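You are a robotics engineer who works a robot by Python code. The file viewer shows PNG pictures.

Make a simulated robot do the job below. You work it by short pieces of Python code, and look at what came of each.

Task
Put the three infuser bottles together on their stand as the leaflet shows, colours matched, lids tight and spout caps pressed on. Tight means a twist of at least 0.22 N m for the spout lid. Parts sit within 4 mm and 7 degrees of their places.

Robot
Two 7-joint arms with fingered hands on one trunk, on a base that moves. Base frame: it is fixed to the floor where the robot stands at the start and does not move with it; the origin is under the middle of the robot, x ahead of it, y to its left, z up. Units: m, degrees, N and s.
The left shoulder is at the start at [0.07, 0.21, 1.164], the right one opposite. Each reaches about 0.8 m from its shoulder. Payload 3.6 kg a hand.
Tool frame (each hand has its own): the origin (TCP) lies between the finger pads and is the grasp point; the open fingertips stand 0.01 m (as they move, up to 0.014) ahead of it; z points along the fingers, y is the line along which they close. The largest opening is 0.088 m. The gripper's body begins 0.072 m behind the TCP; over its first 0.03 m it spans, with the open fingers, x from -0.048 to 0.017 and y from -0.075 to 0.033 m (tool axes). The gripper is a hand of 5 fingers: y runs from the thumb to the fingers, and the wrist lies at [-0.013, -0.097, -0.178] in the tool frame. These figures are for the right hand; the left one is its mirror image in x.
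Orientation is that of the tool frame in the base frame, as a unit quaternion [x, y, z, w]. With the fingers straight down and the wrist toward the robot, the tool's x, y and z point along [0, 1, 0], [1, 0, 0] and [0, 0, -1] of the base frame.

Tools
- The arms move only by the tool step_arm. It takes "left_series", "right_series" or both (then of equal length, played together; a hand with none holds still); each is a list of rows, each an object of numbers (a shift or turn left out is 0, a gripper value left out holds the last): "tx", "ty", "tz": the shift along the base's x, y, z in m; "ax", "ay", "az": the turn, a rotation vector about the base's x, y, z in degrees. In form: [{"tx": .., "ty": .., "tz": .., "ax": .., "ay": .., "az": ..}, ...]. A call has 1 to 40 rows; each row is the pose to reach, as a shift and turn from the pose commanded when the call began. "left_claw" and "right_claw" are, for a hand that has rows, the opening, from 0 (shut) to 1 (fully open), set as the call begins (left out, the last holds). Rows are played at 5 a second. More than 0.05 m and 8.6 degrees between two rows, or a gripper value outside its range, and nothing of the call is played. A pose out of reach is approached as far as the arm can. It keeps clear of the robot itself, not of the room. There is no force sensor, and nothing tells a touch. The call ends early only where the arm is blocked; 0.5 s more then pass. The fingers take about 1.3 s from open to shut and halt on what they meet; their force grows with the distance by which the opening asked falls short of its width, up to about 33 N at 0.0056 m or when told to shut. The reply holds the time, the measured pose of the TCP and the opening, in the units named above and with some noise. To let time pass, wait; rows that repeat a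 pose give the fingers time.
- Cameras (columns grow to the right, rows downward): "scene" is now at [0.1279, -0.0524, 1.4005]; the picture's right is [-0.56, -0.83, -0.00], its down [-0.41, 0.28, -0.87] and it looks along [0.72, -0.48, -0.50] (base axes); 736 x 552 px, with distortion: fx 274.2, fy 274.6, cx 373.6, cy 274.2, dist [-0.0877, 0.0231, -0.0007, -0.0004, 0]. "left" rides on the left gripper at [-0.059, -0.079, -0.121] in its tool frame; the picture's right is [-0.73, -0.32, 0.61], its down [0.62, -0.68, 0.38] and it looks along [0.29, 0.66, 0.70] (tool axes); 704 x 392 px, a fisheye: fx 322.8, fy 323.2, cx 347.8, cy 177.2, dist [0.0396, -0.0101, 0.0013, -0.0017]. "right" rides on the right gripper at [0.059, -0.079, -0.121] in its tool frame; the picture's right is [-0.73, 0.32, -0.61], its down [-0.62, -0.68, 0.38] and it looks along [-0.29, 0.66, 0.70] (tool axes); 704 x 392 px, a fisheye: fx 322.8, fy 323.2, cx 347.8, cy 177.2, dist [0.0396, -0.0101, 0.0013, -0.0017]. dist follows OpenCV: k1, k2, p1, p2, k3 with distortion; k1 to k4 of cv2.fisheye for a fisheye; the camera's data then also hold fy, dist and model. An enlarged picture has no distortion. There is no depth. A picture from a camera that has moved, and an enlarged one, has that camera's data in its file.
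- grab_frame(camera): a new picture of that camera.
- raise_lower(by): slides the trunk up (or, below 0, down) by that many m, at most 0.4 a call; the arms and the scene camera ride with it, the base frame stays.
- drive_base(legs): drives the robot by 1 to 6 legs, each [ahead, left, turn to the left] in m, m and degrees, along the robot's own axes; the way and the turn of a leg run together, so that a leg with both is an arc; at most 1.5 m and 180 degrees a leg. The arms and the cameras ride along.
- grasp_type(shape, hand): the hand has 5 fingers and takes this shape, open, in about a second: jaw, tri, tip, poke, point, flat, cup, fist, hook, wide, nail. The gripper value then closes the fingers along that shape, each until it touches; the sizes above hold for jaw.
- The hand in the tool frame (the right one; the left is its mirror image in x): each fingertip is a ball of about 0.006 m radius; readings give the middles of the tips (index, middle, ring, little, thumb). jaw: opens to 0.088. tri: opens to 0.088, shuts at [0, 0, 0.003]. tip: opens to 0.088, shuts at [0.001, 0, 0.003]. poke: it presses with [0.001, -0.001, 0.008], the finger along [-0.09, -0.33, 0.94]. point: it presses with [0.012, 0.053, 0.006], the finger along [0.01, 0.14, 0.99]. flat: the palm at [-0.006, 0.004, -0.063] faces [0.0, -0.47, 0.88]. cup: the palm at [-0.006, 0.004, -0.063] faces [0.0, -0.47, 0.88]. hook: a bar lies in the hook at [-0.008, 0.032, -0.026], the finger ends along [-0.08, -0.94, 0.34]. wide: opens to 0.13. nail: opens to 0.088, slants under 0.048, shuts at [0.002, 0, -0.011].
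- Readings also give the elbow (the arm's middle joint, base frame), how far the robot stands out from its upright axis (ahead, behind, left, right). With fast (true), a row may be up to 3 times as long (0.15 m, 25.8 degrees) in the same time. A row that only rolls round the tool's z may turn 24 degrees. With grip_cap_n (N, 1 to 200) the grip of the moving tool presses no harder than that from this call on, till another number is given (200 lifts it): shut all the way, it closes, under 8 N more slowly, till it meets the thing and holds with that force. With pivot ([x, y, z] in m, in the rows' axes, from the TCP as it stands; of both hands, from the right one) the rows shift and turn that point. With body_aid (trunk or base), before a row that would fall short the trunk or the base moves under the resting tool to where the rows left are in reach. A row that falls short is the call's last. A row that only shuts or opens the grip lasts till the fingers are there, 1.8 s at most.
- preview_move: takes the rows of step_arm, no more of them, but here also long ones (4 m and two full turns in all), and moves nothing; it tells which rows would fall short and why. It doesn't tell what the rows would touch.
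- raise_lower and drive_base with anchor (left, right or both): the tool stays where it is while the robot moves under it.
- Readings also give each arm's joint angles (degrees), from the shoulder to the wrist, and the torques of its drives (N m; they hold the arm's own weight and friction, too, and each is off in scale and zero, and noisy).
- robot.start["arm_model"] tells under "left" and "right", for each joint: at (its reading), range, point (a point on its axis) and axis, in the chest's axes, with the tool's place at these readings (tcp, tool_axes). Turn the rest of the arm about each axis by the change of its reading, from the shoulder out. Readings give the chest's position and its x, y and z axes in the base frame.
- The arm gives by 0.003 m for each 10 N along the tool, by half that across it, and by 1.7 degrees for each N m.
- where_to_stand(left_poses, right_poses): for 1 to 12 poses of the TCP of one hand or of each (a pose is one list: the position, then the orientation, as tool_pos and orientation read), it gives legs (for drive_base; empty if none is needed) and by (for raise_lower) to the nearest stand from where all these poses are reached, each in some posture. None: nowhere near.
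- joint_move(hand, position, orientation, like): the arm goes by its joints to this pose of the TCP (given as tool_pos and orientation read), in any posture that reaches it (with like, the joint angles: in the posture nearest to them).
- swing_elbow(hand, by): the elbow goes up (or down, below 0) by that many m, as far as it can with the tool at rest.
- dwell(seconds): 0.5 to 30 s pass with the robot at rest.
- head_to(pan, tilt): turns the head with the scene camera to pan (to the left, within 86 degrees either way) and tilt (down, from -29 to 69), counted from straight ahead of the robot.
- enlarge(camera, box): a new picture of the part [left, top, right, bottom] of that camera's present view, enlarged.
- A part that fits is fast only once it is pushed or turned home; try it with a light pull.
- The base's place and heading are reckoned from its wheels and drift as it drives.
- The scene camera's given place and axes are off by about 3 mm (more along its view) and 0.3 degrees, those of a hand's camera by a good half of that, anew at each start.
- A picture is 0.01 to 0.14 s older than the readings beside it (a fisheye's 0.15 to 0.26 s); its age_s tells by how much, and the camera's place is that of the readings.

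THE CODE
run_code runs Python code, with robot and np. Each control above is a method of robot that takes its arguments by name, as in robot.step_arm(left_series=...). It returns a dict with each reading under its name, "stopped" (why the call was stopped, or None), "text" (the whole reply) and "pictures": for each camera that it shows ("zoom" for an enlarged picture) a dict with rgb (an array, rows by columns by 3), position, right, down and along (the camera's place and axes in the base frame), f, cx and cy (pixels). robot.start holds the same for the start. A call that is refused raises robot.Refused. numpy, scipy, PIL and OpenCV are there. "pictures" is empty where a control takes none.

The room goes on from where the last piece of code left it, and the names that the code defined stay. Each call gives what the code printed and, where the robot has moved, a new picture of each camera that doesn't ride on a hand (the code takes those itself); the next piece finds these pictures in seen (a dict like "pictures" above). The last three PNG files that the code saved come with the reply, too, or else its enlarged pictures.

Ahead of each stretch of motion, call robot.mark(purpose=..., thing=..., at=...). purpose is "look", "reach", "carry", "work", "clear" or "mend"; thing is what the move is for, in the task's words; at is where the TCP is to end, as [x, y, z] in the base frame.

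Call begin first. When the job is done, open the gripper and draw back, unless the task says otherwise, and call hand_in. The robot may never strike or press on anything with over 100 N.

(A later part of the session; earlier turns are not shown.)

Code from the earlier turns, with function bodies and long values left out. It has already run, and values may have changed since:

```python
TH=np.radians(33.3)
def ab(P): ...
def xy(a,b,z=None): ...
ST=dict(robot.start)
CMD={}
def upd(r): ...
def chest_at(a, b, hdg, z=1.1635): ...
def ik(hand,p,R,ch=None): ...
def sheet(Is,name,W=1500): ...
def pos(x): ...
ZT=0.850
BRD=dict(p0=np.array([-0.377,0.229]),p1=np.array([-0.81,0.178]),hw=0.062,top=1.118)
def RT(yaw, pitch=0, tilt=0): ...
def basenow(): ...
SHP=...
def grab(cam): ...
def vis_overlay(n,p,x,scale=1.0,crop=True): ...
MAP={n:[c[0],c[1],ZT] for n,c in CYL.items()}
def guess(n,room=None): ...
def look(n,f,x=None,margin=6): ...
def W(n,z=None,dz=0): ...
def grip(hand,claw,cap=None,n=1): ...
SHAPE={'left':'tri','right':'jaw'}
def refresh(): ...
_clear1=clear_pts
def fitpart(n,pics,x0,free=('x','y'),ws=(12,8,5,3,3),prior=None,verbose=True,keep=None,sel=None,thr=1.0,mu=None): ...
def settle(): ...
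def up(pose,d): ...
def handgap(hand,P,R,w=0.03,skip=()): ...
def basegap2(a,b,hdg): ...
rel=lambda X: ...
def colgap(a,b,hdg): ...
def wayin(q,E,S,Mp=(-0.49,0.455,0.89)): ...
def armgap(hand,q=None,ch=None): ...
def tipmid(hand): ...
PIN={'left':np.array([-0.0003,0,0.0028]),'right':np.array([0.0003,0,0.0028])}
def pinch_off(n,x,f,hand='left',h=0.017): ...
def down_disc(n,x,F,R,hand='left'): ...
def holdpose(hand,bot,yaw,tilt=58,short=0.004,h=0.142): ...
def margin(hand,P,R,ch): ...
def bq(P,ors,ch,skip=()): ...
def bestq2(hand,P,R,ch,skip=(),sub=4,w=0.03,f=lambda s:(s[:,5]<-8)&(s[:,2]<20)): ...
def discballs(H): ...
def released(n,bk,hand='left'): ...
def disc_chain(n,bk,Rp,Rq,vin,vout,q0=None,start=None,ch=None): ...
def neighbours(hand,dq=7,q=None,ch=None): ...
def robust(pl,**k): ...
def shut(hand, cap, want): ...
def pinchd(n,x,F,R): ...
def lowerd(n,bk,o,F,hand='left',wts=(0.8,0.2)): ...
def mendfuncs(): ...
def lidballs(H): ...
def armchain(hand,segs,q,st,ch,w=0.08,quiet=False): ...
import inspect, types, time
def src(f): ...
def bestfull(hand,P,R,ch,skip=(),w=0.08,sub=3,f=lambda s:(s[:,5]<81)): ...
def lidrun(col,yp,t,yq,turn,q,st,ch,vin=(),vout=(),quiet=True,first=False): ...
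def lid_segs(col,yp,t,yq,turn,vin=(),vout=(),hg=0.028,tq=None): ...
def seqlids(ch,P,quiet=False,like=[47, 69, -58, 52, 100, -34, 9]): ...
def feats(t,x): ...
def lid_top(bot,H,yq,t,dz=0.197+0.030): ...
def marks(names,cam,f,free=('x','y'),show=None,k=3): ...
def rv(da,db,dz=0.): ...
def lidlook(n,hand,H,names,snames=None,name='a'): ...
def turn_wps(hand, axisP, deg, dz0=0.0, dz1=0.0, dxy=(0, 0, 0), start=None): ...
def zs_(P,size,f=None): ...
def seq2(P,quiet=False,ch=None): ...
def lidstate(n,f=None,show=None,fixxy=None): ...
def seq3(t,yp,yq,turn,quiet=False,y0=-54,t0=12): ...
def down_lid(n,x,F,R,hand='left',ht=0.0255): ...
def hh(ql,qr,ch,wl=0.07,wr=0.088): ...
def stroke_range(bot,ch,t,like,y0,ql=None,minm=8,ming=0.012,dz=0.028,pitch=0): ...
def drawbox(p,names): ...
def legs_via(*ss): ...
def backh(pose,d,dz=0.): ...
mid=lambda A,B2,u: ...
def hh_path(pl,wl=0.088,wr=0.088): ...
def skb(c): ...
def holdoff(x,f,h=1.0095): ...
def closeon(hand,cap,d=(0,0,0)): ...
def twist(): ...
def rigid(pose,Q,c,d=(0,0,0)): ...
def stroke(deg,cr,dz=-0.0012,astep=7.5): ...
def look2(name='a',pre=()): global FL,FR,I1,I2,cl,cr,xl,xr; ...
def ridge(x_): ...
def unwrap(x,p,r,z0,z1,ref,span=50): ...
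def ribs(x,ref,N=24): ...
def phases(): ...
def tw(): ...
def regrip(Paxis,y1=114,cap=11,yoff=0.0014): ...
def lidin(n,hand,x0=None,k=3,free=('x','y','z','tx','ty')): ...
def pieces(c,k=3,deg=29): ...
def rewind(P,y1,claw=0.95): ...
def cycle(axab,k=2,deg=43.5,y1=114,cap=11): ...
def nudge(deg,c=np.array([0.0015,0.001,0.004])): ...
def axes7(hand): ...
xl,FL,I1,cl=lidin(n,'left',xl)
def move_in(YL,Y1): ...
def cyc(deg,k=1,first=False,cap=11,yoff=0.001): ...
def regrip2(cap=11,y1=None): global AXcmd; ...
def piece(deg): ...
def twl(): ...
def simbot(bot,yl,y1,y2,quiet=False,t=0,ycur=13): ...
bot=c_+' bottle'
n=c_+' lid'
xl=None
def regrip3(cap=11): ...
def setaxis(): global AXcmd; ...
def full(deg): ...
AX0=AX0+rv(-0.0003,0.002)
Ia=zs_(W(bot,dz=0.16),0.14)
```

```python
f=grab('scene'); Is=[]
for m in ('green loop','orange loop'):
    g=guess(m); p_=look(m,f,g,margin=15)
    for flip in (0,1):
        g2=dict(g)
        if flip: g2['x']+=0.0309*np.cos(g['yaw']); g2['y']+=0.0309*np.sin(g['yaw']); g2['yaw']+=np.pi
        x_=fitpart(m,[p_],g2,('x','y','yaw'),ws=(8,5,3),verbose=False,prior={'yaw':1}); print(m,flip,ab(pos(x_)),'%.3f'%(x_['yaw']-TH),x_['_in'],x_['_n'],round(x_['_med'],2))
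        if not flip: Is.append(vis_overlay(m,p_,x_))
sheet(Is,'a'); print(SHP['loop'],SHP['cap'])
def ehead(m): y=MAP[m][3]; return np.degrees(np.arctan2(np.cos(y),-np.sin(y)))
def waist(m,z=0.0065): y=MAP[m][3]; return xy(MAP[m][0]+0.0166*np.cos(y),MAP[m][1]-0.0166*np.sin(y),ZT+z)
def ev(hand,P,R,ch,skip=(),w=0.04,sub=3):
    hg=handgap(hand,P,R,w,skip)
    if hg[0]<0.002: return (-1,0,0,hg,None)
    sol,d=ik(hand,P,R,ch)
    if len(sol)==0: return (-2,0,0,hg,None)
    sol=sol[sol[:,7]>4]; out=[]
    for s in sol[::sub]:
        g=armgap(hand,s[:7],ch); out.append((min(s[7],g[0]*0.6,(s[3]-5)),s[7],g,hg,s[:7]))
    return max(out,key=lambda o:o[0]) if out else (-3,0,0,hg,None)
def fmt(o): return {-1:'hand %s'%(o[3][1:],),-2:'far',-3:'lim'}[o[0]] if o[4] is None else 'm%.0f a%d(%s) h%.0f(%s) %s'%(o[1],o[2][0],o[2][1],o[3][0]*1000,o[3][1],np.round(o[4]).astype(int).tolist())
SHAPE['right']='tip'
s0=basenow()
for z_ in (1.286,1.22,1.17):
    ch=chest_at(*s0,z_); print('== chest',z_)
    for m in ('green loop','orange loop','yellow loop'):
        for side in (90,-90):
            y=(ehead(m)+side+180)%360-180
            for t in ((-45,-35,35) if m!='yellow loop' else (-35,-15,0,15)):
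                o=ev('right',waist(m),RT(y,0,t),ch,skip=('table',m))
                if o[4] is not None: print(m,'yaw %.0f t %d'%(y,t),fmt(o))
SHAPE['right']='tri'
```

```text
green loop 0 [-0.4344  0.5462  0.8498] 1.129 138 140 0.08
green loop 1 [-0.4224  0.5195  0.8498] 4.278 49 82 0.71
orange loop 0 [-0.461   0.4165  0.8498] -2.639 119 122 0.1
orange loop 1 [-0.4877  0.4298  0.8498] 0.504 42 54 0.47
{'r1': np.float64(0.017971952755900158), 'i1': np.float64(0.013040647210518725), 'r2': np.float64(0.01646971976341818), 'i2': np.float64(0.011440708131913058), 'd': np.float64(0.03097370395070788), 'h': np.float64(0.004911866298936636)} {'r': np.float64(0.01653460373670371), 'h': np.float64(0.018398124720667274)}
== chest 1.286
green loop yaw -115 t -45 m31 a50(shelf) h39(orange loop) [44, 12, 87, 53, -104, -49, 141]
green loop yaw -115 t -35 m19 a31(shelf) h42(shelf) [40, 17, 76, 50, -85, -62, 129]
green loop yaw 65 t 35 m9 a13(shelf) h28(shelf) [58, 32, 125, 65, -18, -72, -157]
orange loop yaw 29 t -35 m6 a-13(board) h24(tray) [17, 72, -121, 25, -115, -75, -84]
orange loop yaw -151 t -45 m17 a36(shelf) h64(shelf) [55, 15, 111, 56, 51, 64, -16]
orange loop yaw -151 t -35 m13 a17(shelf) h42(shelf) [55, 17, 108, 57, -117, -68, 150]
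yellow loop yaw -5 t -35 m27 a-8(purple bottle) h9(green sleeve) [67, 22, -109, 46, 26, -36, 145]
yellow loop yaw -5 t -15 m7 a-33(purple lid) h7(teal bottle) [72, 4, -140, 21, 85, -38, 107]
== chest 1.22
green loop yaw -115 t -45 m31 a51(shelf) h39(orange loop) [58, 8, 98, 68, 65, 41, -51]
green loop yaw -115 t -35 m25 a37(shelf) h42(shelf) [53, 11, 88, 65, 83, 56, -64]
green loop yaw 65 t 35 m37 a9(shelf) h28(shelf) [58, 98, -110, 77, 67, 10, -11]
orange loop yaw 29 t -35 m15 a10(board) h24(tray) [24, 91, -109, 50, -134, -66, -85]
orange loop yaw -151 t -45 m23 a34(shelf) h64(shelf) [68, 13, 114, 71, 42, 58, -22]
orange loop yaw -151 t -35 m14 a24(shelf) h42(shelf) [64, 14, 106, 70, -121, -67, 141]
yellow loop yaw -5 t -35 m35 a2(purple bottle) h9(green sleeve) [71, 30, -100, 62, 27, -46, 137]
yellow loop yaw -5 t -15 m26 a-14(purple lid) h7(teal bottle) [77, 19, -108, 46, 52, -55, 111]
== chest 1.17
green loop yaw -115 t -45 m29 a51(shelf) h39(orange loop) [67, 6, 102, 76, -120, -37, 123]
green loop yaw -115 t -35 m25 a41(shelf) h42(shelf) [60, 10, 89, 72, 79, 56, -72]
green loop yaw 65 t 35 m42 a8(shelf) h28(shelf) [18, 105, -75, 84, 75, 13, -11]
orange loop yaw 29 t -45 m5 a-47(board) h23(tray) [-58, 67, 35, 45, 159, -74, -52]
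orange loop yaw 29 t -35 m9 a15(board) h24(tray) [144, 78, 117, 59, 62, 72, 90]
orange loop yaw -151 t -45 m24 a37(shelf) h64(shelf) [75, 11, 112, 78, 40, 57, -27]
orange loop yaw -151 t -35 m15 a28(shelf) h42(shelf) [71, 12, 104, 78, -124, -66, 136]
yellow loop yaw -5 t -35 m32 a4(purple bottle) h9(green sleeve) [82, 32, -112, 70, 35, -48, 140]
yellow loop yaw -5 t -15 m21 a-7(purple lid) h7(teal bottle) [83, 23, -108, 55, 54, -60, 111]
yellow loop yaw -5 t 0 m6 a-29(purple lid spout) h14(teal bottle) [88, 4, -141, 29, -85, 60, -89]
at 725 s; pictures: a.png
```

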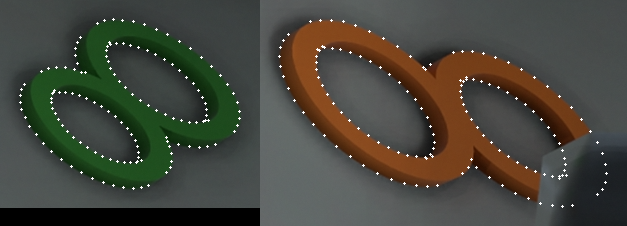

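```python
SHAPE['right']='tip'; SHAPE['left']='tip'
LB={'green loop':'purple','orange loop':'teal','yellow loop':'red'}
def waistq(m,z=0.0065): c=MAP[LB[m]+' bottle']; return xy(c[0]-0.0166,c[1],1.0828+z)
t0=time.time()
print('hand-only clearance')
OPT={}
for m in LB:
    for hd in('left','right'):
        for side in (90,-90):
            y=(ehead(m)+side+180)%360-180; yq=0 if side==90 else 180; s=''
            for t in (-50,-40,-30,-15,0,15,30,40,50):
                a=handgap(hd,waist(m),RT(y,0,t),0.04,('table',m)); a2=handgap(hd,waist(m),RT(y,0,t),0.04,(m,)); b=handgap(hd,waistq(m),RT(yq,0,t),0.04,()); 
                ok=a[0]>0.012 and a2[0]>0.003 and b[0]>0.003
                s+=' %d:%.0f/%.0f/%.0f%s'%(t,a[0]*1000,a2[0]*1000,b[0]*1000,'*' if ok else '')
                if ok: OPT.setdefault(m,[]).append((hd,side,round(y),yq,t))
            print(m,hd,'pick yaw %.0f place yaw %d'%(y,yq),s)
SHAPE['right']='tri'; SHAPE['left']='tri'
```

```text
hand-only clearance
green loop left pick yaw -115 place yaw 0  -50:56/21/20* -40:36/28/18* -30:20/20/15* -15:5/5/12 0:-11/-11/10 15:-53/-53/5 30:-90/-90/-0 40:-112/-112/-3 50:-130/-130/-6
green loop left pick yaw 65 place yaw 180  -50:-32/-32/4 -40:-14/-14/7 -30:-3/-3/9 -15:5/5/11 0:3/3/14 15:12/12/17* 30:34/15/21* 40:53/5/21* 50:39/-4/18
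green loop right pick yaw -115 place yaw 0  -50:36/-4/18 -40:42/5/21* -30:33/15/21* -15:6/6/17 0:-26/-26/14 15:-55/-55/11 30:-78/-78/9 40:-94/-94/7 50:-115/-115/4
green loop right pick yaw 65 place yaw 180  -50:-47/-47/-6 -40:-29/-29/-3 -30:-7/-7/-0 -15:12/12/5* 0:3/3/10 15:5/5/12 30:20/20/15* 40:38/28/18* 50:28/21/20*
orange loop left pick yaw 29 place yaw 0  -50:-2/-2/20 -40:18/18/18* -30:29/29/15* -15:30/30/12* 0:35/30/10* 15:7/7/5 30:-21/-21/-0 40:-38/-38/-3 50:-47/-47/-6
orange loop left pick yaw -151 place yaw 180  -50:56/21/4* -40:36/28/7* -30:20/20/9* -15:5/5/11 0:3/3/14 15:12/12/17* 30:10/10/21 40:3/3/13 50:-6/-6/0
orange loop right pick yaw 29 place yaw 0  -50:17/-4/-0 -40:23/5/12* -30:26/15/20* -15:27/24/17* 0:31/30/14* 15:9/9/11 30:-10/-10/9 40:-24/-24/7 50:-41/-41/4
orange loop right pick yaw -151 place yaw 180  -50:65/-4/-6 -40:53/5/-3 -30:33/15/-0 -15:12/12/5* 0:3/3/10 15:5/5/12 30:20/20/15* 40:13/13/18* 50:2/2/20
yellow loop left pick yaw -5 place yaw 0  -50:-0/-0/20 -40:15/15/18* -30:11/11/15 -15:8/8/12 0:27/27/10* 15:17/17/5* 30:23/15/-0 40:30/5/-3 50:42/-4/-6
yellow loop left pick yaw 175 place yaw 180  -50:52/21/4* -40:54/28/7* -30:57/30/9* -15:61/31/11* 0:65/30/14* 15:69/24/17* 30:58/15/20* 40:53/5/12* 50:47/-4/-0
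yellow loop right pick yaw -5 place yaw 0  -50:-6/-6/-0 -40:1/1/12 -30:19/15/20* -15:7/7/17 0:14/14/14* 15:21/21/11* 30:18/18/9* 40:23/23/7* 50:32/21/4*
yellow loop right pick yaw 175 place yaw 180  -50:51/-4/-6 -40:53/5/-3 -30:55/15/-0 -15:59/24/5* 0:63/30/10* 15:67/31/12* 30:65/30/15* 40:57/28/18* 50:52/21/20*
at 725 s; pictures: none, as the robot has not moved
```

```python
SHAPE['right']='tip'; SHAPE['left']='tip'
STANDS=[basenow(),(-0.27,-0.20,40),(-0.29,-0.12,20),(-0.26,-0.17,5),(-0.33,-0.06,20),(-0.36,-0.06,5),(-0.39,-0.12,5),(-0.35,-0.03,40),(-0.35,-0.02,0),(-0.33,-0.10,-15),(-0.30,-0.20,-25),(-0.33,-0.12,50)]
for s_ in STANDS: print(np.round(s_,3),round(basegap2(*s_),3),round(colgap(*s_),3))
def hgap(hand,P,R,m): return min(handgap(hand,P,R,0.04,('table',m))[0],0.03)
def ev2(hand,P,R,ch,sub=4):
    sol,d=ik(hand,P,R,ch)
    if len(sol)==0: return None
    sol=sol[sol[:,7]>6]; out=[]
    for s in sol[::sub]:
        g=armgap(hand,s[:7],ch); out.append((min(s[7],g[0]*0.7,(s[3]-8)),s[7],g,s[:7]))
    return max(out,key=lambda o:o[0]) if out else None
t0=time.time(); RES={}
for m in LB:
    R_=[]
    for (hd,side,y,yq,t) in OPT[m]:
        if abs(t)>40: continue
        for i,s_ in enumerate(STANDS):
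            if basegap2(*s_)<0.022 or colgap(*s_)<0.022: continue
            for z_ in (1.18,1.28,1.37):
                ch=chest_at(*s_,z_); a=ev2(hd,waist(m),RT(y,0,t),ch)
                if a is None or a[0]<10: continue
                b=ev2(hd,waistq(m),RT(yq,0,t),ch); R_.append((min(a[0],b[0] if b else -9),a,b,hd,y,yq,t,i,z_))
    R_.sort(key=lambda r:-r[0]); RES[m]=R_; print(m,len(R_),time.time()-t0)
    for r in R_[:14]: print('  %.0f'%r[0],r[3:],'pick m%.0f a%d'%(r[1][1],r[1][2][0]),np.round(r[1][3]).astype(int).tolist(),'place',None if r[2] is None else ('m%.0f a%d'%(r[2][1],r[2][2][0]),np.round(r[2][3]).astype(int).tolist()))
SHAPE['right']='tri'; SHAPE['left']='tri'
```

```text
[-0.216 -0.218 49.64 ] 0.05 0.175
[-0.27 -0.2  40.  ] 0.062 0.176
[-0.29 -0.12 20.  ] 0.028 0.138
[-0.26 -0.17  5.  ] 0.032 0.164
[-0.33 -0.06 20.  ] 0.082 0.078
[-0.36 -0.06  5.  ] 0.116 0.109
[-0.39 -0.12  5.  ] 0.091 0.169
[-0.35 -0.03 40.  ] 0.066 0.006
[-0.35 -0.02  0.  ] 0.12 0.078
[ -0.33  -0.1  -15.  ] 0.101 0.129
[ -0.3  -0.2 -25. ] 0.116 0.12
[-0.33 -0.12 50.  ] 0.075 0.076
green loop 36 11.97172474861145
  16 ('right', -115, 0, -30, 1, 1.18) pick m16 a28 [63, -4, 82, 66, 73, 65, -64] place ('m16 a151', [139, 22, -131, 123, 69, -60, 154])
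  14 ('right', -115, 0, -40, 1, 1.18) pick m17 a24 [78, -6, 110, 71, -145, -42, 140] place ('m14 a147', [130, 31, -125, 129, -126, 67, -17])
  13 ('right', 65, 180, 40, 11, 1.37) pick m38 a19 [-28, 56, -11, 83, -33, -20, 52] place ('m42 a54', [74, 46, -93, 102, 118, -38, -111])
  13 ('right', 65, 180, 40, 0, 1.18) pick m43 a18 [19, 104, -78, 85, 100, 16, -40] place ('m23 a98', [-34, 124, 27, 108, -10, 54, 39])
  13 ('right', 65, 180, 40, 0, 1.28) pick m37 a18 [-29, 85, -29, 69, 92, 18, -39] place ('m28 a98', [101, 69, -111, 108, -38, 53, 51])
  13 ('right', 65, 180, 40, 1, 1.37) pick m51 a18 [32, 63, -84, 55, -76, -15, 121] place ('m34 a97', [89, 40, -113, 89, -31, 44, 39])
  12 ('right', -115, 0, -30, 1, 1.28) pick m13 a17 [50, 5, 72, 45, 85, 68, -48] place ('m13 a151', [123, 20, -134, 124, -129, 64, -12])
  12 ('right', 65, 180, 40, 0, 1.37) pick m41 a17 [9, 67, -68, 43, 70, 23, -19] place ('m34 a97', [82, 66, -104, 103, -41, 47, 42])
  12 ('right', 65, 180, 40, 2, 1.37) pick m13 a17 [45, 48, -92, 67, 151, 18, -118] place ('m30 a97', [83, 7, -106, 78, -40, 46, 48])
  11 ('right', -115, 0, -30, 11, 1.28) pick m13 a27 [42, -10, 76, 79, 92, 68, -59] place ('m11 a151', [126, 10, -134, 124, -119, 70, 0])
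  11 ('right', -115, 0, -40, 1, 1.28) pick m23 a36 [50, 0, 78, 50, 72, 58, -38] place ('m11 a151', [116, 27, -131, 128, -145, 70, -6])
  11 ('left', 65, 180, 40, 10, 1.18) pick m12 a16 [82, 8, -124, 47, -128, 69, -13] place ('m11 a93', [136, -11, 132, 114, -6, 70, -2])
  10 ('right', 65, 180, 40, 1, 1.18) pick m28 a15 [-38, 106, -12, 93, -31, -17, 93] place ('m26 a95', [116, 41, -118, 94, -20, 55, 51])
  9 ('right', -115, 0, -40, 11, 1.28) pick m11 a53 [34, -12, 69, 80, -87, -67, 132] place ('m9 a151', [126, 9, -138, 129, -132, 71, 16])
orange loop 93 23.609861850738525
  17 ('right', 29, 0, -15, 1, 1.28) pick m56 a26 [-7, 91, -49, 80, 21, 17, 88] place ('m17 a138', [117, -2, -130, 86, -99, 64, -45])
  17 ('right', 29, 0, -15, 1, 1.18) pick m37 a26 [-5, 110, -55, 93, 37, 20, 83] place ('m17 a138', [131, -3, -130, 84, 98, -63, 124])
  16 ('right', 29, 0, -15, 1, 1.37) pick m52 a23 [30, 74, -95, 59, 37, 24, 73] place ('m16 a138', [104, -3, -131, 82, 69, -64, 141])
  15 ('right', 29, 0, -40, 1, 1.18) pick m25 a21 [-37, 104, -34, 72, -139, -54, -82] place ('m22 a102', [127, 10, -125, 103, -118, 58, -20])
  15 ('right', 29, 0, -30, 1, 1.28) pick m24 a21 [59, 84, -123, 64, 29, 40, 93] place ('m17 a116', [112, 7, -124, 97, -121, 64, -26])
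  15 ('right', 29, 0, -30, 1, 1.37) pick m30 a21 [30, 64, -104, 34, 36, 51, 92] place ('m17 a116', [101, 4, -130, 92, -132, 62, -18])
  14 ('right', 29, 0, -30, 11, 1.18) pick m27 a22 [60, 120, -114, 107, 14, 22, 99] place ('m14 a116', [135, -2, -133, 95, 87, -59, 154])
  14 ('right', 29, 0, -30, 0, 1.18) pick m20 a21 [-3, 102, -83, 64, -131, -61, -91] place ('m14 a116', [133, 30, -130, 117, 68, -67, 150])
  14 ('right', 29, 0, -30, 1, 1.18) pick m26 a20 [-24, 108, -45, 81, -138, -42, -90] place ('m20 a116', [130, 5, -127, 97, -102, 58, -35])
  13 ('right', 29, 0, -15, 11, 1.18) pick m25 a25 [57, 122, -109, 117, -22, 3, 127] place ('m13 a117', [133, -7, -133, 82, 104, -68, 130])
  13 ('right', 29, 0, -40, 1, 1.28) pick m16 a18 [44, 78, -112, 51, -148, -55, -81] place ('m18 a102', [114, 8, -129, 102, -133, 60, -9])
  13 ('right', 29, 0, -15, 0, 1.37) pick m35 a24 [10, 72, -96, 38, 53, 46, 75] place ('m13 a138', [108, 19, -134, 105, -121, 68, -28])
  12 ('right', 29, 0, -30, 0, 1.28) pick m18 a22 [19, 82, -109, 42, -127, -63, -91] place ('m12 a116', [121, 27, -135, 117, -128, 66, -17])
  12 ('right', 29, 0, -40, 11, 1.18) pick m24 a17 [72, 119, -123, 99, 6, 33, 110] place ('m17 a102', [133, 2, -130, 102, -109, 61, -10])
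yellow loop 8 34.716915130615234
  16 ('left', -5, 0, 0, 8, 1.18) pick m16 a25 [106, 20, 131, 93, -67, -62, -130] place ('m16 a141', [75, 131, -71, 105, 118, -61, -28])
  13 ('left', -5, 0, 0, 9, 1.28) pick m13 a20 [76, 29, 129, 73, -46, -68, -117] place ('m17 a141', [150, 41, 91, 104, -96, -64, -133])
  12 ('left', -5, 0, 15, 8, 1.18) pick m12 a22 [104, 29, 134, 80, 99, 69, 67] place ('m17 a138', [63, 129, -71, 93, 140, -64, -37])
  12 ('left', -5, 0, 0, 8, 1.37) pick m17 a17 [62, 17, 130, 60, -36, -63, -119] place ('m25 a142', [145, 47, 113, 104, 85, 52, 33])
  12 ('left', -5, 0, 0, 8, 1.28) pick m12 a25 [85, 20, 135, 80, -53, -64, -129] place ('m20 a142', [148, 34, 104, 107, 79, 61, 43])
  12 ('left', -5, 0, 0, 9, 1.18) pick m19 a19 [104, 33, 126, 86, 113, 62, 57] place ('m12 a141', [158, 29, 84, 102, 70, 67, 61])
  11 ('left', -5, 0, 0, 5, 1.18) pick m12 a16 [92, 7, 121, 80, -58, -69, -112] place ('m26 a142', [51, 121, -57, 99, 125, -52, -28])
  10 ('left', -5, 0, 15, 9, 1.18) pick m14 a16 [107, 46, 133, 73, -85, -65, -108] place ('m10 a137', [77, 137, -77, 90, -49, 69, 150])
at 725 s; pictures: none, as the robot has not moved
```

```python
SHAPE['right']='tip'; SHAPE['left']='tip'
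def gripspec(kind):
    # (offset along the loop from the big ring's centre, width)
    return dict(waist=(0.0166,0.0225),eye=(0.031,0.033),big=(0.0,0.036),long=(0.01475,0.0654))[kind]
def lposes(m,kind,dl,t,z=0.0065):
    s,w=gripspec(kind); y=MAP[m][3]; c=MAP[LB[m]+' bottle']
    P=xy(MAP[m][0]+s*np.cos(y),MAP[m][1]-s*np.sin(y),ZT+z); Q=xy(c[0]-s,c[1],1.0828+z); Rp=RT(ehead(m)+dl,0,t); Rq=RT(-90+dl,0,t)
    return (P-Rp.apply([0,0,0.003]),Rp),(Q-Rq.apply([0,0,0.003]),Rq),w
def lscan(m,opts,stands,zs,hd='right',top=10):
    R_=[]
    for kind,dl,t in opts:
        A,B2,w=lposes(m,kind,dl,t); a=handgap(hd,*A,w+0.015,('table',m)); a2=handgap(hd,*A,w+0.015,(m,)); b=handgap(hd,*B2,w+0.01,())
        if a[0]<0.010 or a2[0]<0.003 or b[0]<0.003: continue
        for s_ in stands:
            for z_ in zs:
                ch=chest_at(*s_,z_); p=ev2(hd,*A,ch)
                if p is None or p[0]<8: continue
                q=ev2(hd,*B2,ch); R_.append((min(p[0],q[0] if q else -9,a[0]*1200),kind,dl,t,tuple(np.round(s_,2).tolist()),z_,p,q,a,b))
    R_.sort(key=lambda r:-r[0]); print(m,len(R_)); seen_={}
    for r in R_:
        k=r[1:4]; seen_[k]=seen_.get(k,0)+1
        if seen_[k]<=2 and sum(min(v,2) for v in seen_.values())<=top: print('  %.0f'%r[0],r[1:6],'pick m%.0f a%d(%s) h%.0f'%(r[6][1],r[6][2][0],r[6][2][1],r[8][0]*1000),np.round(r[6][3]).astype(int).tolist(),'place',None if r[7] is None else ('m%.0f h%.0f'%(r[7][1],r[9][0]*1000),np.round(r[7][3]).astype(int).tolist()))
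    return R_
for h in (35,45,55,65):
    for b in (-0.26,-0.22,-0.18,-0.14,-0.10):
        A=[a for a in np.arange(-0.40,-0.12,0.005) if basegap2(a,b,h)>=0.025 and colgap(a,b,h)>=0.025]
        if A: a=max(A); t=np.radians(h); print(h,'a %.3f b %.2f'%(a,b),'right shoulder',np.round(np.array([a,b])+0.07*np.array([np.sin(t),np.cos(t)])-0.21*np.array([np.cos(t),-np.sin(t)]),3))
SHAPE['right']='tri'; SHAPE['left']='tri'
```

```text
35 a -0.145 b -0.26 right shoulder [-0.277 -0.082]
35 a -0.200 b -0.22 right shoulder [-0.332 -0.042]
35 a -0.260 b -0.18 right shoulder [-0.392 -0.002]
35 a -0.300 b -0.14 right shoulder [-0.432  0.038]
35 a -0.310 b -0.10 right shoulder [-0.442  0.078]
45 a -0.145 b -0.26 right shoulder [-0.244 -0.062]
45 a -0.185 b -0.22 right shoulder [-0.284 -0.022]
45 a -0.225 b -0.18 right shoulder [-0.324  0.018]
45 a -0.265 b -0.14 right shoulder [-0.364  0.058]
45 a -0.300 b -0.10 right shoulder [-0.399  0.098]
55 a -0.155 b -0.26 right shoulder [-0.218 -0.048]
55 a -0.185 b -0.22 right shoulder [-0.248 -0.008]
55 a -0.215 b -0.18 right shoulder [-0.278  0.032]
55 a -0.240 b -0.14 right shoulder [-0.303  0.072]
55 a -0.270 b -0.10 right shoulder [-0.333  0.112]
65 a -0.175 b -0.26 right shoulder [-0.2  -0.04]
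65 a -0.195 b -0.22 right shoulder [-0.22 -0.  ]
65 a -0.210 b -0.18 right shoulder [-0.235  0.04 ]
65 a -0.230 b -0.14 right shoulder [-0.255  0.08 ]
65 a -0.250 b -0.10 right shoulder [-0.275  0.12 ]
at 725 s; pictures: none, as the robot has not moved
```

```python
SHAPE['right']='tip'; SHAPE['left']='tip'
t0=time.time()
SS=[basenow(),(-0.245,-0.14,55),(-0.275,-0.10,55),(-0.255,-0.10,65),(-0.305,-0.10,45)]
o_y=[('waist',90,t) for t in (-30,0,15)]+[('eye',d,t) for d in (110,128) for t in (-25,0)]+[('long',180,t) for t in (-20,0,15)]+[('eye',-128,0)]
Ry=lscan('yellow loop',o_y,SS,(1.2,1.286,1.37),top=16); print(time.time()-t0)
o_o=[('waist',90,t) for t in (-30,-15,0)]+[('eye',d,t) for d in (55,110,128) for t in (-15,0)]+[('waist',-90,t) for t in (-15,15,30)]+[('long',0,t) for t in (0,20,35)]+[('eye',-128,0),('long',180,0)]
Ro=lscan('orange loop',o_o,SS,(1.2,1.286,1.37),top=16); print(time.time()-t0)
o_g=[('waist',90,t) for t in (-40,-30)]+[('eye',d,t) for d in (110,128) for t in (-35,)]+[('waist',-90,t) for t in (30,40)]+[('long',180,t) for t in (30,40)]+[('eye',-128,35)]
Rg=lscan('green loop',o_g,SS,(1.2,1.286,1.37),top=16); print(time.time()-t0)
SHAPE['right']='tri'; SHAPE['left']='tri'
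```

```text
yellow loop 75
  29 ('eye', 128, -25, (-0.22, -0.22, 49.64), 1.2) pick m36 a42(shelf) h38 [50, 30, -44, 59, 47, -45, 41] place ('m29 h28', [115, 29, -118, 92, 76, -45, 94])
  29 ('eye', 128, -25, (-0.28, -0.1, 55.0), 1.286) pick m31 a42(shelf) h38 [29, 8, -13, 65, 12, -48, 39] place ('m29 h28', [105, 18, -117, 94, -124, 52, -59])
  27 ('long', 180, 15, (-0.28, -0.1, 55.0), 1.286) pick m31 a39(purple bottle) h36 [39, 8, -25, 54, 18, -49, -19] place ('m32 h13', [105, 10, -115, 81, -110, 49, -136])
  25 ('long', 180, 15, (-0.26, -0.1, 65.0), 1.286) pick m25 a43(shelf) h36 [25, 20, -14, 74, 19, -56, -16] place ('m26 h13', [108, 28, -117, 98, 62, -55, 54])
  24 ('eye', 110, -25, (-0.22, -0.22, 49.64), 1.2) pick m37 a34(purple bottle) h37 [80, 35, -110, 66, 47, -35, 107] place ('m24 h23', [118, 24, -119, 94, 70, -57, 118])
  20 ('eye', 110, -25, (-0.24, -0.14, 55.0), 1.37) pick m37 a36(shelf) h37 [59, 22, -110, 45, 22, -28, 133] place ('m20 h23', [98, 18, -123, 94, -135, 61, -37])
  18 ('long', 180, 0, (-0.26, -0.1, 65.0), 1.37) pick m18 a31(shelf) h46 [67, -5, 128, 44, -48, -40, -102] place ('m36 h12', [88, 35, -105, 92, -120, 45, -132])
  17 ('eye', 128, 0, (-0.24, -0.14, 55.0), 1.286) pick m24 a31(purple lid) h24 [55, 26, -73, 59, 27, -57, 70] place ('m17 h20', [112, 10, -124, 86, -105, 64, -81])
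  17 ('eye', 128, 0, (-0.28, -0.1, 55.0), 1.286) pick m20 a31(shelf) h24 [52, 19, -66, 57, 20, -61, 69] place ('m17 h20', [111, 1, -124, 79, -101, 64, -81])
  17 ('long', 180, 0, (-0.26, -0.1, 65.0), 1.286) pick m18 a24(shelf) h46 [28, 12, 4, 66, 28, -63, -32] place ('m32 h12', [106, 34, -115, 95, 75, -44, 47])
  14 ('long', 180, -20, (-0.26, -0.1, 65.0), 1.2) pick m14 a26(shelf) h50 [38, 33, -20, 64, 68, -67, -17] place ('m35 h9', [111, 39, -112, 88, 111, -41, 25])
  13 ('waist', 90, -30, (-0.28, -0.1, 55.0), 1.2) pick m15 a19(purple bottle) h19 [91, 19, -132, 76, -135, 57, -21] place ('m15 h21', [127, -4, -132, 84, 86, -64, 151])
  13 ('eye', 110, 0, (-0.24, -0.14, 55.0), 1.286) pick m24 a23(purple lid) h17 [77, 17, -123, 53, 57, -53, 104] place ('m13 h24', [115, 1, -131, 80, 87, -68, 111])
  13 ('long', 180, -20, (-0.28, -0.1, 55.0), 1.2) pick m14 a18(shelf) h50 [54, 13, -18, 39, 57, -67, -29] place ('m38 h9', [107, 18, -109, 69, 122, -43, 13])
  12 ('waist', 90, -30, (-0.24, -0.14, 55.0), 1.2) pick m18 a17(purple bottle) h19 [89, 28, -127, 79, 40, -56, 154] place ('m16 h21', [127, 6, -131, 93, 79, -65, 152])
  11 ('eye', 110, 0, (-0.28, -0.1, 55.0), 1.2) pick m18 a23(teal bottle) h17 [92, 15, -129, 65, 67, -60, 107] place ('m11 h24', [126, -9, -135, 68, -73, 70, -80])
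15.901001214981079
orange loop 93
  15 ('waist', 90, -30, (-0.3, -0.1, 45.0), 1.2) pick m28 a21(shelf) h26 [67, 117, -119, 106, 5, 21, 104] place ('m18 h22', [133, -5, -128, 99, -97, 61, -22])
  14 ('waist', 90, -30, (-0.22, -0.22, 49.64), 1.2) pick m23 a21(shelf) h26 [19, 99, -98, 61, -138, -58, -88] place ('m14 h22', [131, 30, -130, 118, 65, -67, 152])
  13 ('waist', 90, -15, (-0.28, -0.1, 55.0), 1.2) pick m18 a21(shelf) h24 [56, 129, -123, 110, -140, -16, -118] place ('m13 h20', [139, 3, -133, 104, 98, -68, 146])
  12 ('waist', 90, -15, (-0.22, -0.22, 49.64), 1.37) pick m23 a23(board) h24 [-4, 72, -71, 39, -141, -43, -101] place ('m12 h20', [109, 19, -135, 105, -121, 68, -28])
  10 ('eye', 110, 0, (-0.22, -0.22, 49.64), 1.2) pick m11 a15(shelf) h11 [28, 108, -96, 77, -153, -34, -115] place ('m13 h24', [135, 21, -134, 106, -92, 66, -73])
  10 ('eye', 110, 0, (-0.22, -0.22, 49.64), 1.37) pick m38 a15(shelf) h11 [-22, 69, -30, 40, 2, 38, 71] place ('m12 h24', [107, 23, -130, 105, 60, -69, 122])
  9 ('waist', 90, 0, (-0.24, -0.14, 55.0), 1.286) pick m21 a29(shelf) h32 [43, 107, -126, 99, 103, 28, 3] place ('m9 h17', [126, 4, -138, 100, -84, 72, -43])
  9 ('waist', 90, 0, (-0.24, -0.14, 55.0), 1.37) pick m15 a21(shelf) h32 [35, 86, -132, 83, 111, 42, 10] place ('m9 h17', [113, 4, -138, 97, -95, 72, -36])
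  6 ('eye', 55, -15, (-0.22, -0.22, 49.64), 1.37) pick m21 a24(board) h17 [35, 79, -126, 63, 110, 30, 52] place ('m6 h21', [111, 5, -141, 93, -92, 75, -8])
  -9 ('eye', 55, -15, (-0.22, -0.22, 49.64), 1.2) pick m25 a35(board) h17 [118, 55, 122, 94, 120, 54, 70] place None
  -9 ('eye', 55, 0, (-0.22, -0.22, 49.64), 1.2) pick m25 a34(board) h31 [136, 55, 122, 100, -46, -32, -142] place None
  -9 ('eye', 55, 0, (-0.22, -0.22, 49.64), 1.286) pick m15 a23(board) h31 [12, 99, -85, 89, -15, -20, 157] place None
  -9 ('long', 0, 0, (-0.22, -0.22, 49.64), 1.2) pick m22 a23(shelf) h19 [55, 7, 96, 101, -57, -59, 3] place None
  -9 ('long', 0, 0, (-0.22, -0.22, 49.64), 1.286) pick m30 a23(shelf) h19 [46, 7, 100, 90, -53, -50, 12] place None
  -9 ('long', 0, 35, (-0.22, -0.22, 49.64), 1.2) pick m14 a27(shelf) h25 [55, 13, 90, 74, -101, -67, 21] place None
  -9 ('long', 0, 35, (-0.22, -0.22, 49.64), 1.286) pick m12 a19(shelf) h25 [43, 16, 87, 59, -92, -69, 34] place None
32.88470935821533
green loop 102
  20 ('eye', -128, 35, (-0.22, -0.22, 49.64), 1.37) pick m36 a33(shelf) h28 [38, 13, 104, 60, 1, -31, -109] place ('m20 h23', [80, 75, -105, 124, 80, -22, -57])
  15 ('eye', 128, -35, (-0.22, -0.22, 49.64), 1.37) pick m33 a46(shelf) h30 [39, 10, 104, 59, -55, -17, 62] place ('m15 h27', [74, 77, -103, 129, 25, -33, 109])
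  15 ('eye', -128, 35, (-0.22, -0.22, 49.64), 1.2) pick m26 a33(shelf) h28 [59, 9, 100, 93, -18, -55, -109] place ('m15 h23', [97, 79, -88, 129, 102, -47, -56])
  14 ('long', 180, 30, (-0.3, -0.1, 45.0), 1.286) pick m14 a22(shelf) h17 [27, -9, 56, 86, -64, -66, 12] place ('m19 h11', [123, 11, -127, 125, 49, -61, 76])
  13 ('waist', -90, 40, (-0.22, -0.22, 49.64), 1.2) pick m46 a19(shelf) h36 [27, 101, -84, 84, 102, 16, -44] place ('m24 h21', [-36, 123, 27, 108, -10, 52, 37])
  13 ('waist', -90, 40, (-0.22, -0.22, 49.64), 1.37) pick m14 a19(shelf) h36 [7, 68, -66, 45, -107, -22, 158] place ('m34 h21', [82, 67, -105, 103, -41, 47, 42])
  13 ('long', 180, 40, (-0.3, -0.1, 45.0), 1.286) pick m14 a36(shelf) h34 [30, -9, 57, 79, -78, -66, 16] place ('m13 h9', [125, 3, -130, 125, 48, -68, 80])
  11 ('eye', 128, -35, (-0.3, -0.1, 45.0), 1.37) pick m11 a18(shelf) h30 [64, -8, 136, 87, 47, -15, -67] place ('m16 h27', [98, 35, -129, 128, 12, -53, 151])
  9 ('long', 180, 40, (-0.3, -0.1, 45.0), 1.2) pick m9 a38(shelf) h34 [39, -14, 62, 92, -82, -66, 0] place ('m18 h9', [139, 7, -125, 126, -117, 61, -110])
  9 ('eye', 110, -35, (-0.22, -0.22, 49.64), 1.37) pick m33 a40(shelf) h29 [22, 16, 62, 49, -63, -48, 124] place ('m9 h30', [77, 72, -109, 135, 12, -55, 134])
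  8 ('eye', 110, -35, (-0.3, -0.1, 45.0), 1.286) pick m11 a14(board) h29 [11, -12, 45, 97, 121, 70, -68] place ('m8 h30', [121, 22, -132, 136, -145, 65, -8])
  8 ('long', 180, 30, (-0.3, -0.1, 45.0), 1.2) pick m8 a22(shelf) h17 [41, -15, 65, 99, -72, -65, -4] place ('m20 h11', [141, 11, -127, 124, 68, -51, 68])
  8 ('waist', 90, -30, (-0.3, -0.1, 45.0), 1.286) pick m8 a25(shelf) h30 [40, -15, 74, 82, 93, 67, -60] place ('m12 h24', [132, -1, -135, 127, -117, 63, 8])
  7 ('waist', 90, -40, (-0.28, -0.1, 55.0), 1.37) pick m20 a38(shelf) h42 [21, -3, 72, 71, -76, -61, 141] place ('m7 h24', [-16, -12, -22, 137, -38, -74, 72])
  7 ('waist', 90, -30, (-0.3, -0.1, 45.0), 1.37) pick m10 a14(shelf) h30 [28, -5, 60, 63, 104, 71, -43] place ('m7 h24', [116, -4, -140, 121, 51, -69, -165])
  6 ('waist', 90, -40, (-0.3, -0.1, 45.0), 1.37) pick m15 a34(shelf) h42 [26, -8, 60, 62, 97, 66, -31] place ('m6 h24', [-7, -15, -30, 125, -39, -75, 73])
49.28686809539795
at 725 s; pictures: none, as the robot has not moved
```

```python
SHAPE['right']='tip'; SHAPE['left']='tip'
def pinchspec(dl):
    # centre (along, left) of a pinch from the waist's notch to the eye's far side, and the gap between the pads
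    if abs(abs(dl)-90)<1: return np.array([0.0166,0.]),0.0225
    y=np.array([np.cos(np.radians(dl)),np.sin(np.radians(dl))]); u=-y if y[0]<0 else y; Fn=np.array([0.0166,-0.0172*np.sign(u[1])]); L=-2*(Fn-[0.031,0])@u
    return Fn+u*L/2,L-0.012
def lposes2(m,dl,t,z=0.0065):
    c,w=pinchspec(dl); out=[]
    for (a0,b0,z0),hd_ in (((*MAP[m][:2],ZT),ehead(m)),((*MAP[LB[m]+' bottle'][:2],1.0828),-90)):
        h=np.radians(hd_); e=np.array([np.sin(h),np.cos(h)]); l=np.array([np.cos(h),-np.sin(h)]); p=np.array([a0,b0])+c[0]*e+c[1]*l; R=RT(hd_+dl,0,t); out.append((xy(*p,z0+z)-R.apply([0,0,0.003]),R))
    return out[0],out[1],w
def ev3(hand,P,R,ch,f):
    sol,d=ik(hand,P,R,ch)
    if len(sol)==0: return None
    sol=sol[(sol[:,7]>5)&f(sol)]; out=[]
    for s in sol[::3]:
        g=armgap(hand,s[:7],ch); out.append((min(s[7],g[0]*0.7,(s[3]-8)),s[7],g,s[:7]))
    return max(out,key=lambda o:o[0]) if out else None
ff=lambda o:'--' if o is None else 'm%.0f a%d(%s) %s'%(o[1],o[2][0],o[2][1][:6],np.round(o[3]).astype(int).tolist())
print(pinchspec(120),pinchspec(-120),pinchspec(60))
for m,opts in (('yellow loop',((120,-15),(120,-25),(125,-20))),('orange loop',((90,-10),(90,-20),(90,-30),(112,-15),(120,-15),(120,-28))),('green loop',((-90,32),(-90,40),(-120,32),(-120,40),(-60,35),(120,-33)))):
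    for dl,t in opts:
        A,B2,w=lposes2(m,dl,t); a=handgap('right',*A,w+0.012,('table',m)); b=handgap('right',*B2,w+0.008,()); print(m,dl,t,'hand %.0f(%s) / %.0f(%s)'%(a[0]*1000,a[1],b[0]*1000,b[1]))
        for z_ in (1.21,1.25,1.286,1.33):
            ch=chest_at(*basenow(),z_); print('     ',z_,'pick',ff(ev3('right',*A,ch,lambda s:s[:,2]<20)),'| place',ff(ev3('right',*B2,ch,lambda s:(s[:,2]<-60)&(np.abs(s[:,4])<110))))
SHAPE['right']='tri'; SHAPE['left']='tri'
```

```text
(array([ 0.0276, -0.0019]), np.float64(0.03219127389018468)) (array([0.0276, 0.0019]), np.float64(0.03219127389018468)) (array([0.0276, 0.0019]), np.float64(0.032191273890184696))
yellow loop 120 -15 hand 39(orange sleeve) / 24(red lid spout)
      1.21 pick m38 a33(purple) [80, 31, -109, 58, 58, -36, 83] | place m25 a121(teal l) [118, 20, -121, 88, -102, 56, -81]
      1.25 pick m39 a29(purple) [74, 27, -108, 51, 57, -32, 82] | place m25 a121(teal l) [111, 21, -119, 88, -109, 56, -77]
      1.286 pick m39 a23(purple) [70, 23, -108, 41, 59, -27, 78] | place m24 a121(teal l) [105, 22, -117, 88, 64, -57, 105]
      1.33 pick -- | place m26 a121(teal l) [100, 21, -118, 87, 58, -55, 108]
yellow loop 120 -25 hand 50(orange sleeve) / 27(red lid spout)
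      1.21 pick m40 a47(purple) [56, 33, -64, 61, 44, -41, 66] | place m29 a109(teal l) [113, 27, -116, 93, 69, -52, 106]
      1.25 pick m30 a44(purple) [57, 31, -72, 53, -134, 33, -112] | place m31 a109(teal l) [109, 27, -116, 93, 63, -50, 110]
      1.286 pick m41 a41(purple) [61, 27, -89, 43, 55, -22, 71] | place m30 a109(teal l) [104, 27, -117, 93, 57, -49, 114]
      1.33 pick m11 a16(purple) [65, 12, -136, 19, 148, -8, 21] | place m32 a109(teal l) [97, 27, -115, 91, 50, -49, 116]
yellow loop 125 -20 hand 47(shelf) / 26(red lid spout)
      1.21 pick m35 a44(shelf) [53, 30, -54, 58, 42, -46, 52] | place m29 a114(teal l) [115, 25, -118, 90, -105, 50, -84]
      1.25 pick m30 a41(shelf) [55, 28, -62, 51, -134, 38, -127] | place m31 a114(teal l) [109, 26, -116, 91, 67, -50, 100]
      1.286 pick m39 a38(purple) [56, 25, -69, 41, 52, -30, 51] | place m30 a114(teal l) [105, 26, -117, 91, 62, -49, 103]
      1.33 pick -- | place m32 a114(teal l) [97, 26, -114, 89, 55, -49, 105]
orange loop 90 -10 hand 26(shelf) / 19(teal lid spout)
      1.21 pick m39 a29(board) [19, 108, -93, 81, 47, 30, 70] | place m12 a148(purple) [133, 17, -134, 104, 88, -69, 131]
      1.25 pick m34 a28(shelf) [24, 101, -99, 76, -130, -30, -113] | place m11 a148(purple) [126, 18, -133, 105, 81, -70, 135]
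      1.286 pick m28 a27(shelf) [43, 95, -119, 70, 51, 31, 65] | place m11 a148(purple) [122, 18, -134, 105, 77, -70, 139]
      1.33 pick m24 a28(shelf) [-42, 83, -29, 60, -137, -30, -111] | place m12 a148(purple) [116, 17, -135, 104, 71, -69, 143]
orange loop 90 -20 hand 25(shelf) / 21(teal lid spout)
      1.21 pick m38 a21(shelf) [22, 103, -98, 71, 41, 43, 83] | place m14 a133(purple) [132, 23, -133, 112, 77, -67, 142]
      1.25 pick m22 a21(shelf) [47, 97, -121, 65, -142, -43, -97] | place m13 a133(purple) [127, 23, -134, 112, 70, -67, 147]
      1.286 pick m33 a18(shelf) [-6, 89, -77, 58, -131, -47, -102] | place m13 a133(purple) [122, 22, -134, 112, 65, -67, 151]
      1.33 pick m23 a21(shelf) [-11, 79, -65, 45, -141, -47, -97] | place m12 a133(purple) [113, 23, -133, 110, 58, -69, 154]
orange loop 90 -30 hand 26(tray) / 22(purple lid)
      1.21 pick m22 a20(shelf) [7, 97, -90, 59, -134, -59, -90] | place m14 a118(purple) [132, 28, -133, 118, 64, -65, 155]
      1.25 pick m21 a20(shelf) [2, 89, -87, 51, -133, -60, -90] | place m12 a118(purple) [126, 27, -134, 118, 58, -65, 160]
      1.286 pick m18 a20(shelf) [12, 81, -100, 40, 50, 63, 90] | place m11 a118(purple) [116, 30, -130, 118, 50, -70, 160]
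      1.33 pick -- | place m7 a118(purple) [105, 32, -125, 116, 42, -74, 159]
orange loop 112 -15 hand 9(shelf) / 23(teal lid spout)
      1.21 pick m16 a0(shelf) [82, 104, -131, 59, -6, 54, 94] | place m17 a125(purple) [131, 33, -130, 114, -107, 60, -62]
      1.25 pick m18 a-9(shelf) [-45, 92, -36, 51, -146, -59, -106] | place m17 a126(purple) [121, 35, -125, 115, 63, -64, 120]
      1.286 pick m23 a0(shelf) [-39, 73, -5, 41, -14, 58, 91] | place m16 a125(purple) [113, 36, -123, 115, 57, -65, 122]
      1.33 pick -- | place m16 a125(purple) [106, 36, -123, 114, 49, -65, 126]
orange loop 120 -15 hand 9(shelf) / 24(teal lid spout)
      1.21 pick m9 a-10(shelf) [85, 99, -138, 50, -3, 63, 87] | place m21 a122(purple) [126, 39, -124, 115, 70, -60, 107]
      1.25 pick m15 a-6(shelf) [-45, 75, 7, 41, -21, 66, 91] | place m20 a122(purple) [118, 40, -121, 116, 62, -61, 110]
      1.286 pick m11 a-7(shelf) [-15, 72, -24, 27, -18, 70, 86] | place m21 a122(purple) [112, 40, -122, 116, 55, -60, 114]
      1.33 pick -- | place m22 a121(purple) [106, 39, -122, 114, 48, -59, 117]
orange loop 120 -28 hand 27(shelf) / 26(purple lid)
      1.21 pick -- | place m24 a105(purple) [120, 49, -120, 120, 60, -53, 114]
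      1.25 pick -- | place m24 a105(purple) [114, 48, -120, 120, 52, -52, 118]
      1.286 pick -- | place m25 a105(purple) [108, 48, -121, 119, 45, -51, 122]
      1.33 pick -- | place m26 a105(purple) [101, 47, -121, 117, 36, -50, 126]
green loop -90 32 hand 20(shelf) / 19(purple lid spout)
      1.21 pick m37 a3(shelf) [61, 100, -110, 78, 29, 9, 27] | place m20 a104(signs1) [123, 63, -124, 105, -32, 61, 61]
      1.25 pick m6 a0(shelf) [89, 95, -141, 71, 48, 11, 9] | place m23 a103(signs1) [116, 64, -123, 106, -35, 58, 58]
      1.286 pick m26 a4(board) [-40, 76, -1, 65, -1, 10, 43] | place m23 a103(signs1) [99, 66, -108, 105, -43, 58, 60]
      1.33 pick m50 a3(shelf) [-16, 71, -26, 54, 12, 14, 29] | place m26 a103(signs1) [91, 65, -106, 104, -45, 55, 57]
green loop -90 40 hand 36(shelf) / 21(purple lid spout)
      1.21 pick m36 a19(shelf) [25, 100, -84, 82, -78, -17, 136] | place m23 a96(board) [122, 68, -124, 109, -31, 57, 54]
      1.25 pick m21 a19(shelf) [69, 94, -126, 76, -81, -17, 136] | place m25 a98(signs1) [114, 68, -122, 109, -33, 53, 51]
      1.286 pick m40 a18(shelf) [-26, 85, -33, 69, 94, 19, -41] | place m27 a98(signs1) [94, 70, -104, 108, -42, 54, 52]
      1.33 pick m25 a18(shelf) [3, 77, -63, 58, -93, -21, 147] | place m30 a98(signs1) [84, 69, -100, 106, -44, 51, 48]
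green loop -120 32 hand 23(shelf) / 21(purple lid spout)
      1.21 pick m48 a13(shelf) [45, 99, -92, 90, 15, -26, 64] | place m21 a35(board) [76, 75, -67, 123, 109, -55, -68]
      1.25 pick m54 a9(shelf) [23, 93, -76, 84, 4, -25, 79] | place m21 a82(board) [85, 77, -85, 123, 108, -47, -72]
      1.286 pick m30 a13(shelf) [-36, 81, -9, 78, 6, -25, 64] | place m21 a124(board) [97, 76, -105, 123, 109, -38, -77]
      1.33 pick m58 a11(shelf) [-6, 77, -44, 69, -3, -23, 75] | place m23 a146(signs2) [94, 74, -110, 121, 108, -32, -80]
green loop -120 40 hand 40(shelf) / 24(purple lid spout)
      1.21 pick m46 a23(shelf) [-6, 100, -50, 93, 4, -35, 81] | place m17 a53(board) [94, 80, -89, 127, 109, -43, -73]
      1.25 pick m45 a23(shelf) [-21, 93, -34, 87, 0, -36, 80] | place m17 a100(board) [109, 80, -114, 127, 108, -34, -78]
      1.286 pick m46 a23(board) [12, 86, -67, 80, -4, -35, 80] | place m17 a105(board) [82, 80, -92, 127, 102, -33, -78]
      1.33 pick m48 a22(shelf) [24, 78, -83, 71, -9, -33, 87] | place m20 a132(board) [81, 78, -99, 124, 100, -26, -82]
green loop -60 35 hand 25(shelf) / 26(purple lid spout)
      1.21 pick m9 a-3(shelf) [92, 98, -138, 62, 6, 40, 24] | place --
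      1.25 pick m24 a-2(shelf) [-42, 79, 0, 54, -1, 42, 25] | place --
      1.286 pick m36 a-2(shelf) [-18, 74, -23, 45, -2, 45, 23] | place m6 a73(signs1) [118, 48, -140, 91, -18, 75, 18]
      1.33 pick m22 a-4(shelf) [8, 65, -51, 24, 3, 53, 18] | place m8 a73(signs1) [111, 48, -139, 90, -20, 71, 15]
green loop 120 -33 hand 33(orange loop) / 27(purple lid)
      1.21 pick m7 a10(shelf) [-59, 92, 17, 88, -140, 68, -5] | place --
      1.25 pick m15 a8(shelf) [38, 84, -83, 82, -143, 66, -4] | place --
      1.286 pick m17 a10(shelf) [19, 78, -63, 75, -147, 64, -5] | place m6 a146(board) [124, 73, -140, 138, 35, -45, 120]
      1.33 pick m14 a9(shelf) [21, 70, -66, 65, -150, 60, -4] | place m8 a139(board) [93, 75, -116, 136, 27, -47, 118]
at 725 s; pictures: none, as the robot has not moved
```

```python
SHAPE['right']='tip'; SHAPE['left']='tip'
def lsol(P,R,every=7,minm=8,ming=10):
    sol,d=ik('right',P,R); sol=sol[sol[:,7]>minm]
    for s in sol[::every]:
        g=armgap('right',s[:7])
        if g[0]>ming: print('    ',np.round(s[:7]).astype(int).tolist(),'m%.0f'%s[7],'elbow',np.round(ab(s[8:]),2),g[:2])
for dl,t in ((-120,35),(180,35),(120,-35),(90,-38)):
    if dl==180: A,B2,w=lposes('green loop','long',dl,t)
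    else: A,B2,w=lposes2('green loop',dl,t)
    print(dl,t,'pick',handgap('right',*A,0.045,('table','green loop'))); lsol(*A); print('  place'); lsol(*B2,every=9)
SHAPE['right']='tri'; SHAPE['left']='tri'
```

```text
-120 35 pick (0.028950570401903963, 'shelf', np.str_('wrist'))
     [45, 11, 101, 80, -3, -53, -113] m28 elbow [-0.2   0.18  1.07] (32, 'board')
     [58, 15, 115, 80, -8, -52, -131] m29 elbow [-0.19  0.22  1.12] (30, 'shelf')
     [70, 22, 127, 80, -13, -49, -148] m20 elbow [-0.2   0.25  1.17] (18, 'shelf')
     [46, 88, -103, 80, -3, -29, 85] m44 elbow [-0.48  0.23  1.25] (13, 'shelf')
  place
     [125, 73, -137, 125, 116, -28, -83] m10 elbow [-0.41  0.27  1.33] (151, 'signs2')
     [38, 72, -39, 125, 96, -52, -72] m19 elbow [-0.42  0.26  1.21] (45, 'board')
     [118, 75, -129, 125, -67, 31, 99] m18 elbow [-0.41  0.27  1.31] (142, 'board')
     [34, 70, -33, 125, -85, 54, 108] m19 elbow [-0.42  0.26  1.2 ] (32, 'board')
     [-37, 118, 19, 125, 143, -18, -105] m19 elbow [-0.38  0.26  1.39] (156, 'signs1')
     [-32, 131, 7, 125, 17, 15, 26] m16 elbow [-0.35  0.25  1.44] (156, 'signs1')
     [-49, 109, 36, 125, -60, 26, 94] m17 elbow [-0.4   0.27  1.34] (153, 'signs2')
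180 35 pick (0.02489733022744793, 'shelf', np.str_('wrist'))
     [26, 28, 43, 49, -46, -67, 24] m14 elbow [-0.3   0.2   1.06] (23, 'board')
     [33, 23, 59, 49, -62, -60, 19] m21 elbow [-0.27  0.2   1.06] (22, 'shelf')
     [42, 19, 75, 49, -79, -52, 15] m29 elbow [-0.24  0.21  1.08] (16, 'shelf')
     [27, 27, 45, 49, 132, 66, -157] m15 elbow [-0.3   0.2   1.06] (24, 'shelf')
     [35, 22, 61, 49, 115, 59, -162] m10 elbow [-0.26  0.2   1.06] (21, 'shelf')
  place
120 -35 pick (0.030783769479841017, 'orange loop', np.str_('fold'))
     [12, 14, 55, 77, -38, -60, 99] m21 elbow [-0.3   0.11  1.  ] (12, 'board')
     [24, 8, 69, 77, -47, -51, 87] m30 elbow [-0.24  0.12  1.01] (42, 'board')
     [36, 5, 85, 77, -55, -40, 76] m28 elbow [-0.2   0.14  1.04] (45, 'shelf')
     [49, 5, 100, 77, -61, -29, 63] m28 elbow [-0.17  0.17  1.08] (45, 'shelf')
     [61, 9, 115, 77, -62, -17, 47] m32 elbow [-0.15  0.21  1.13] (35, 'shelf')
     [72, 16, 130, 77, -34, -6, 2] m17 elbow [-0.16  0.24  1.18] (18, 'shelf')
     [12, 14, 55, 77, 142, 60, -81] m21 elbow [-0.3   0.11  1.  ] (12, 'board')
     [24, 8, 69, 77, 133, 51, -93] m30 elbow [-0.24  0.12  1.01] (42, 'board')
     [36, 5, 85, 77, 125, 40, -104] m28 elbow [-0.2   0.14  1.04] (45, 'shelf')
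     [49, 5, 100, 77, 119, 29, -117] m28 elbow [-0.17  0.17  1.08] (45, 'shelf')
     [61, 9, 115, 77, 118, 17, -133] m32 elbow [-0.15  0.21  1.13] (35, 'shelf')
     [16, 78, -60, 77, -150, 65, -2] m14 elbow [-0.46  0.23  1.2 ] (12, 'board')
  place
90 -38 pick (0.042991749170313634, 'orange loop', np.str_('fold'))
     [27, 20, 53, 54, -61, -73, 134] m8 elbow [-0.27  0.17  1.04] (47, 'shelf')
     [36, 15, 70, 54, -79, -64, 130] m17 elbow [-0.23  0.18  1.05] (42, 'shelf')
     [45, 13, 86, 54, -97, -54, 130] m27 elbow [-0.2   0.2   1.08] (33, 'shelf')
     [55, 14, 103, 54, -118, -45, 134] m36 elbow [-0.19  0.21  1.11] (21, 'shelf')
     [32, 17, 63, 54, 109, 68, -48] m13 elbow [-0.25  0.18  1.05] (45, 'shelf')
     [41, 14, 79, 54, 91, 58, -50] m23 elbow [-0.21  0.19  1.07] (37, 'shelf')
     [51, 13, 96, 54, 71, 49, -48] m32 elbow [-0.19  0.21  1.1 ] (26, 'shelf')
     [60, 16, 112, 54, 47, 40, -41] m35 elbow [-0.18  0.23  1.13] (12, 'shelf')
  place
at 725 s; pictures: none, as the robot has not moved
```

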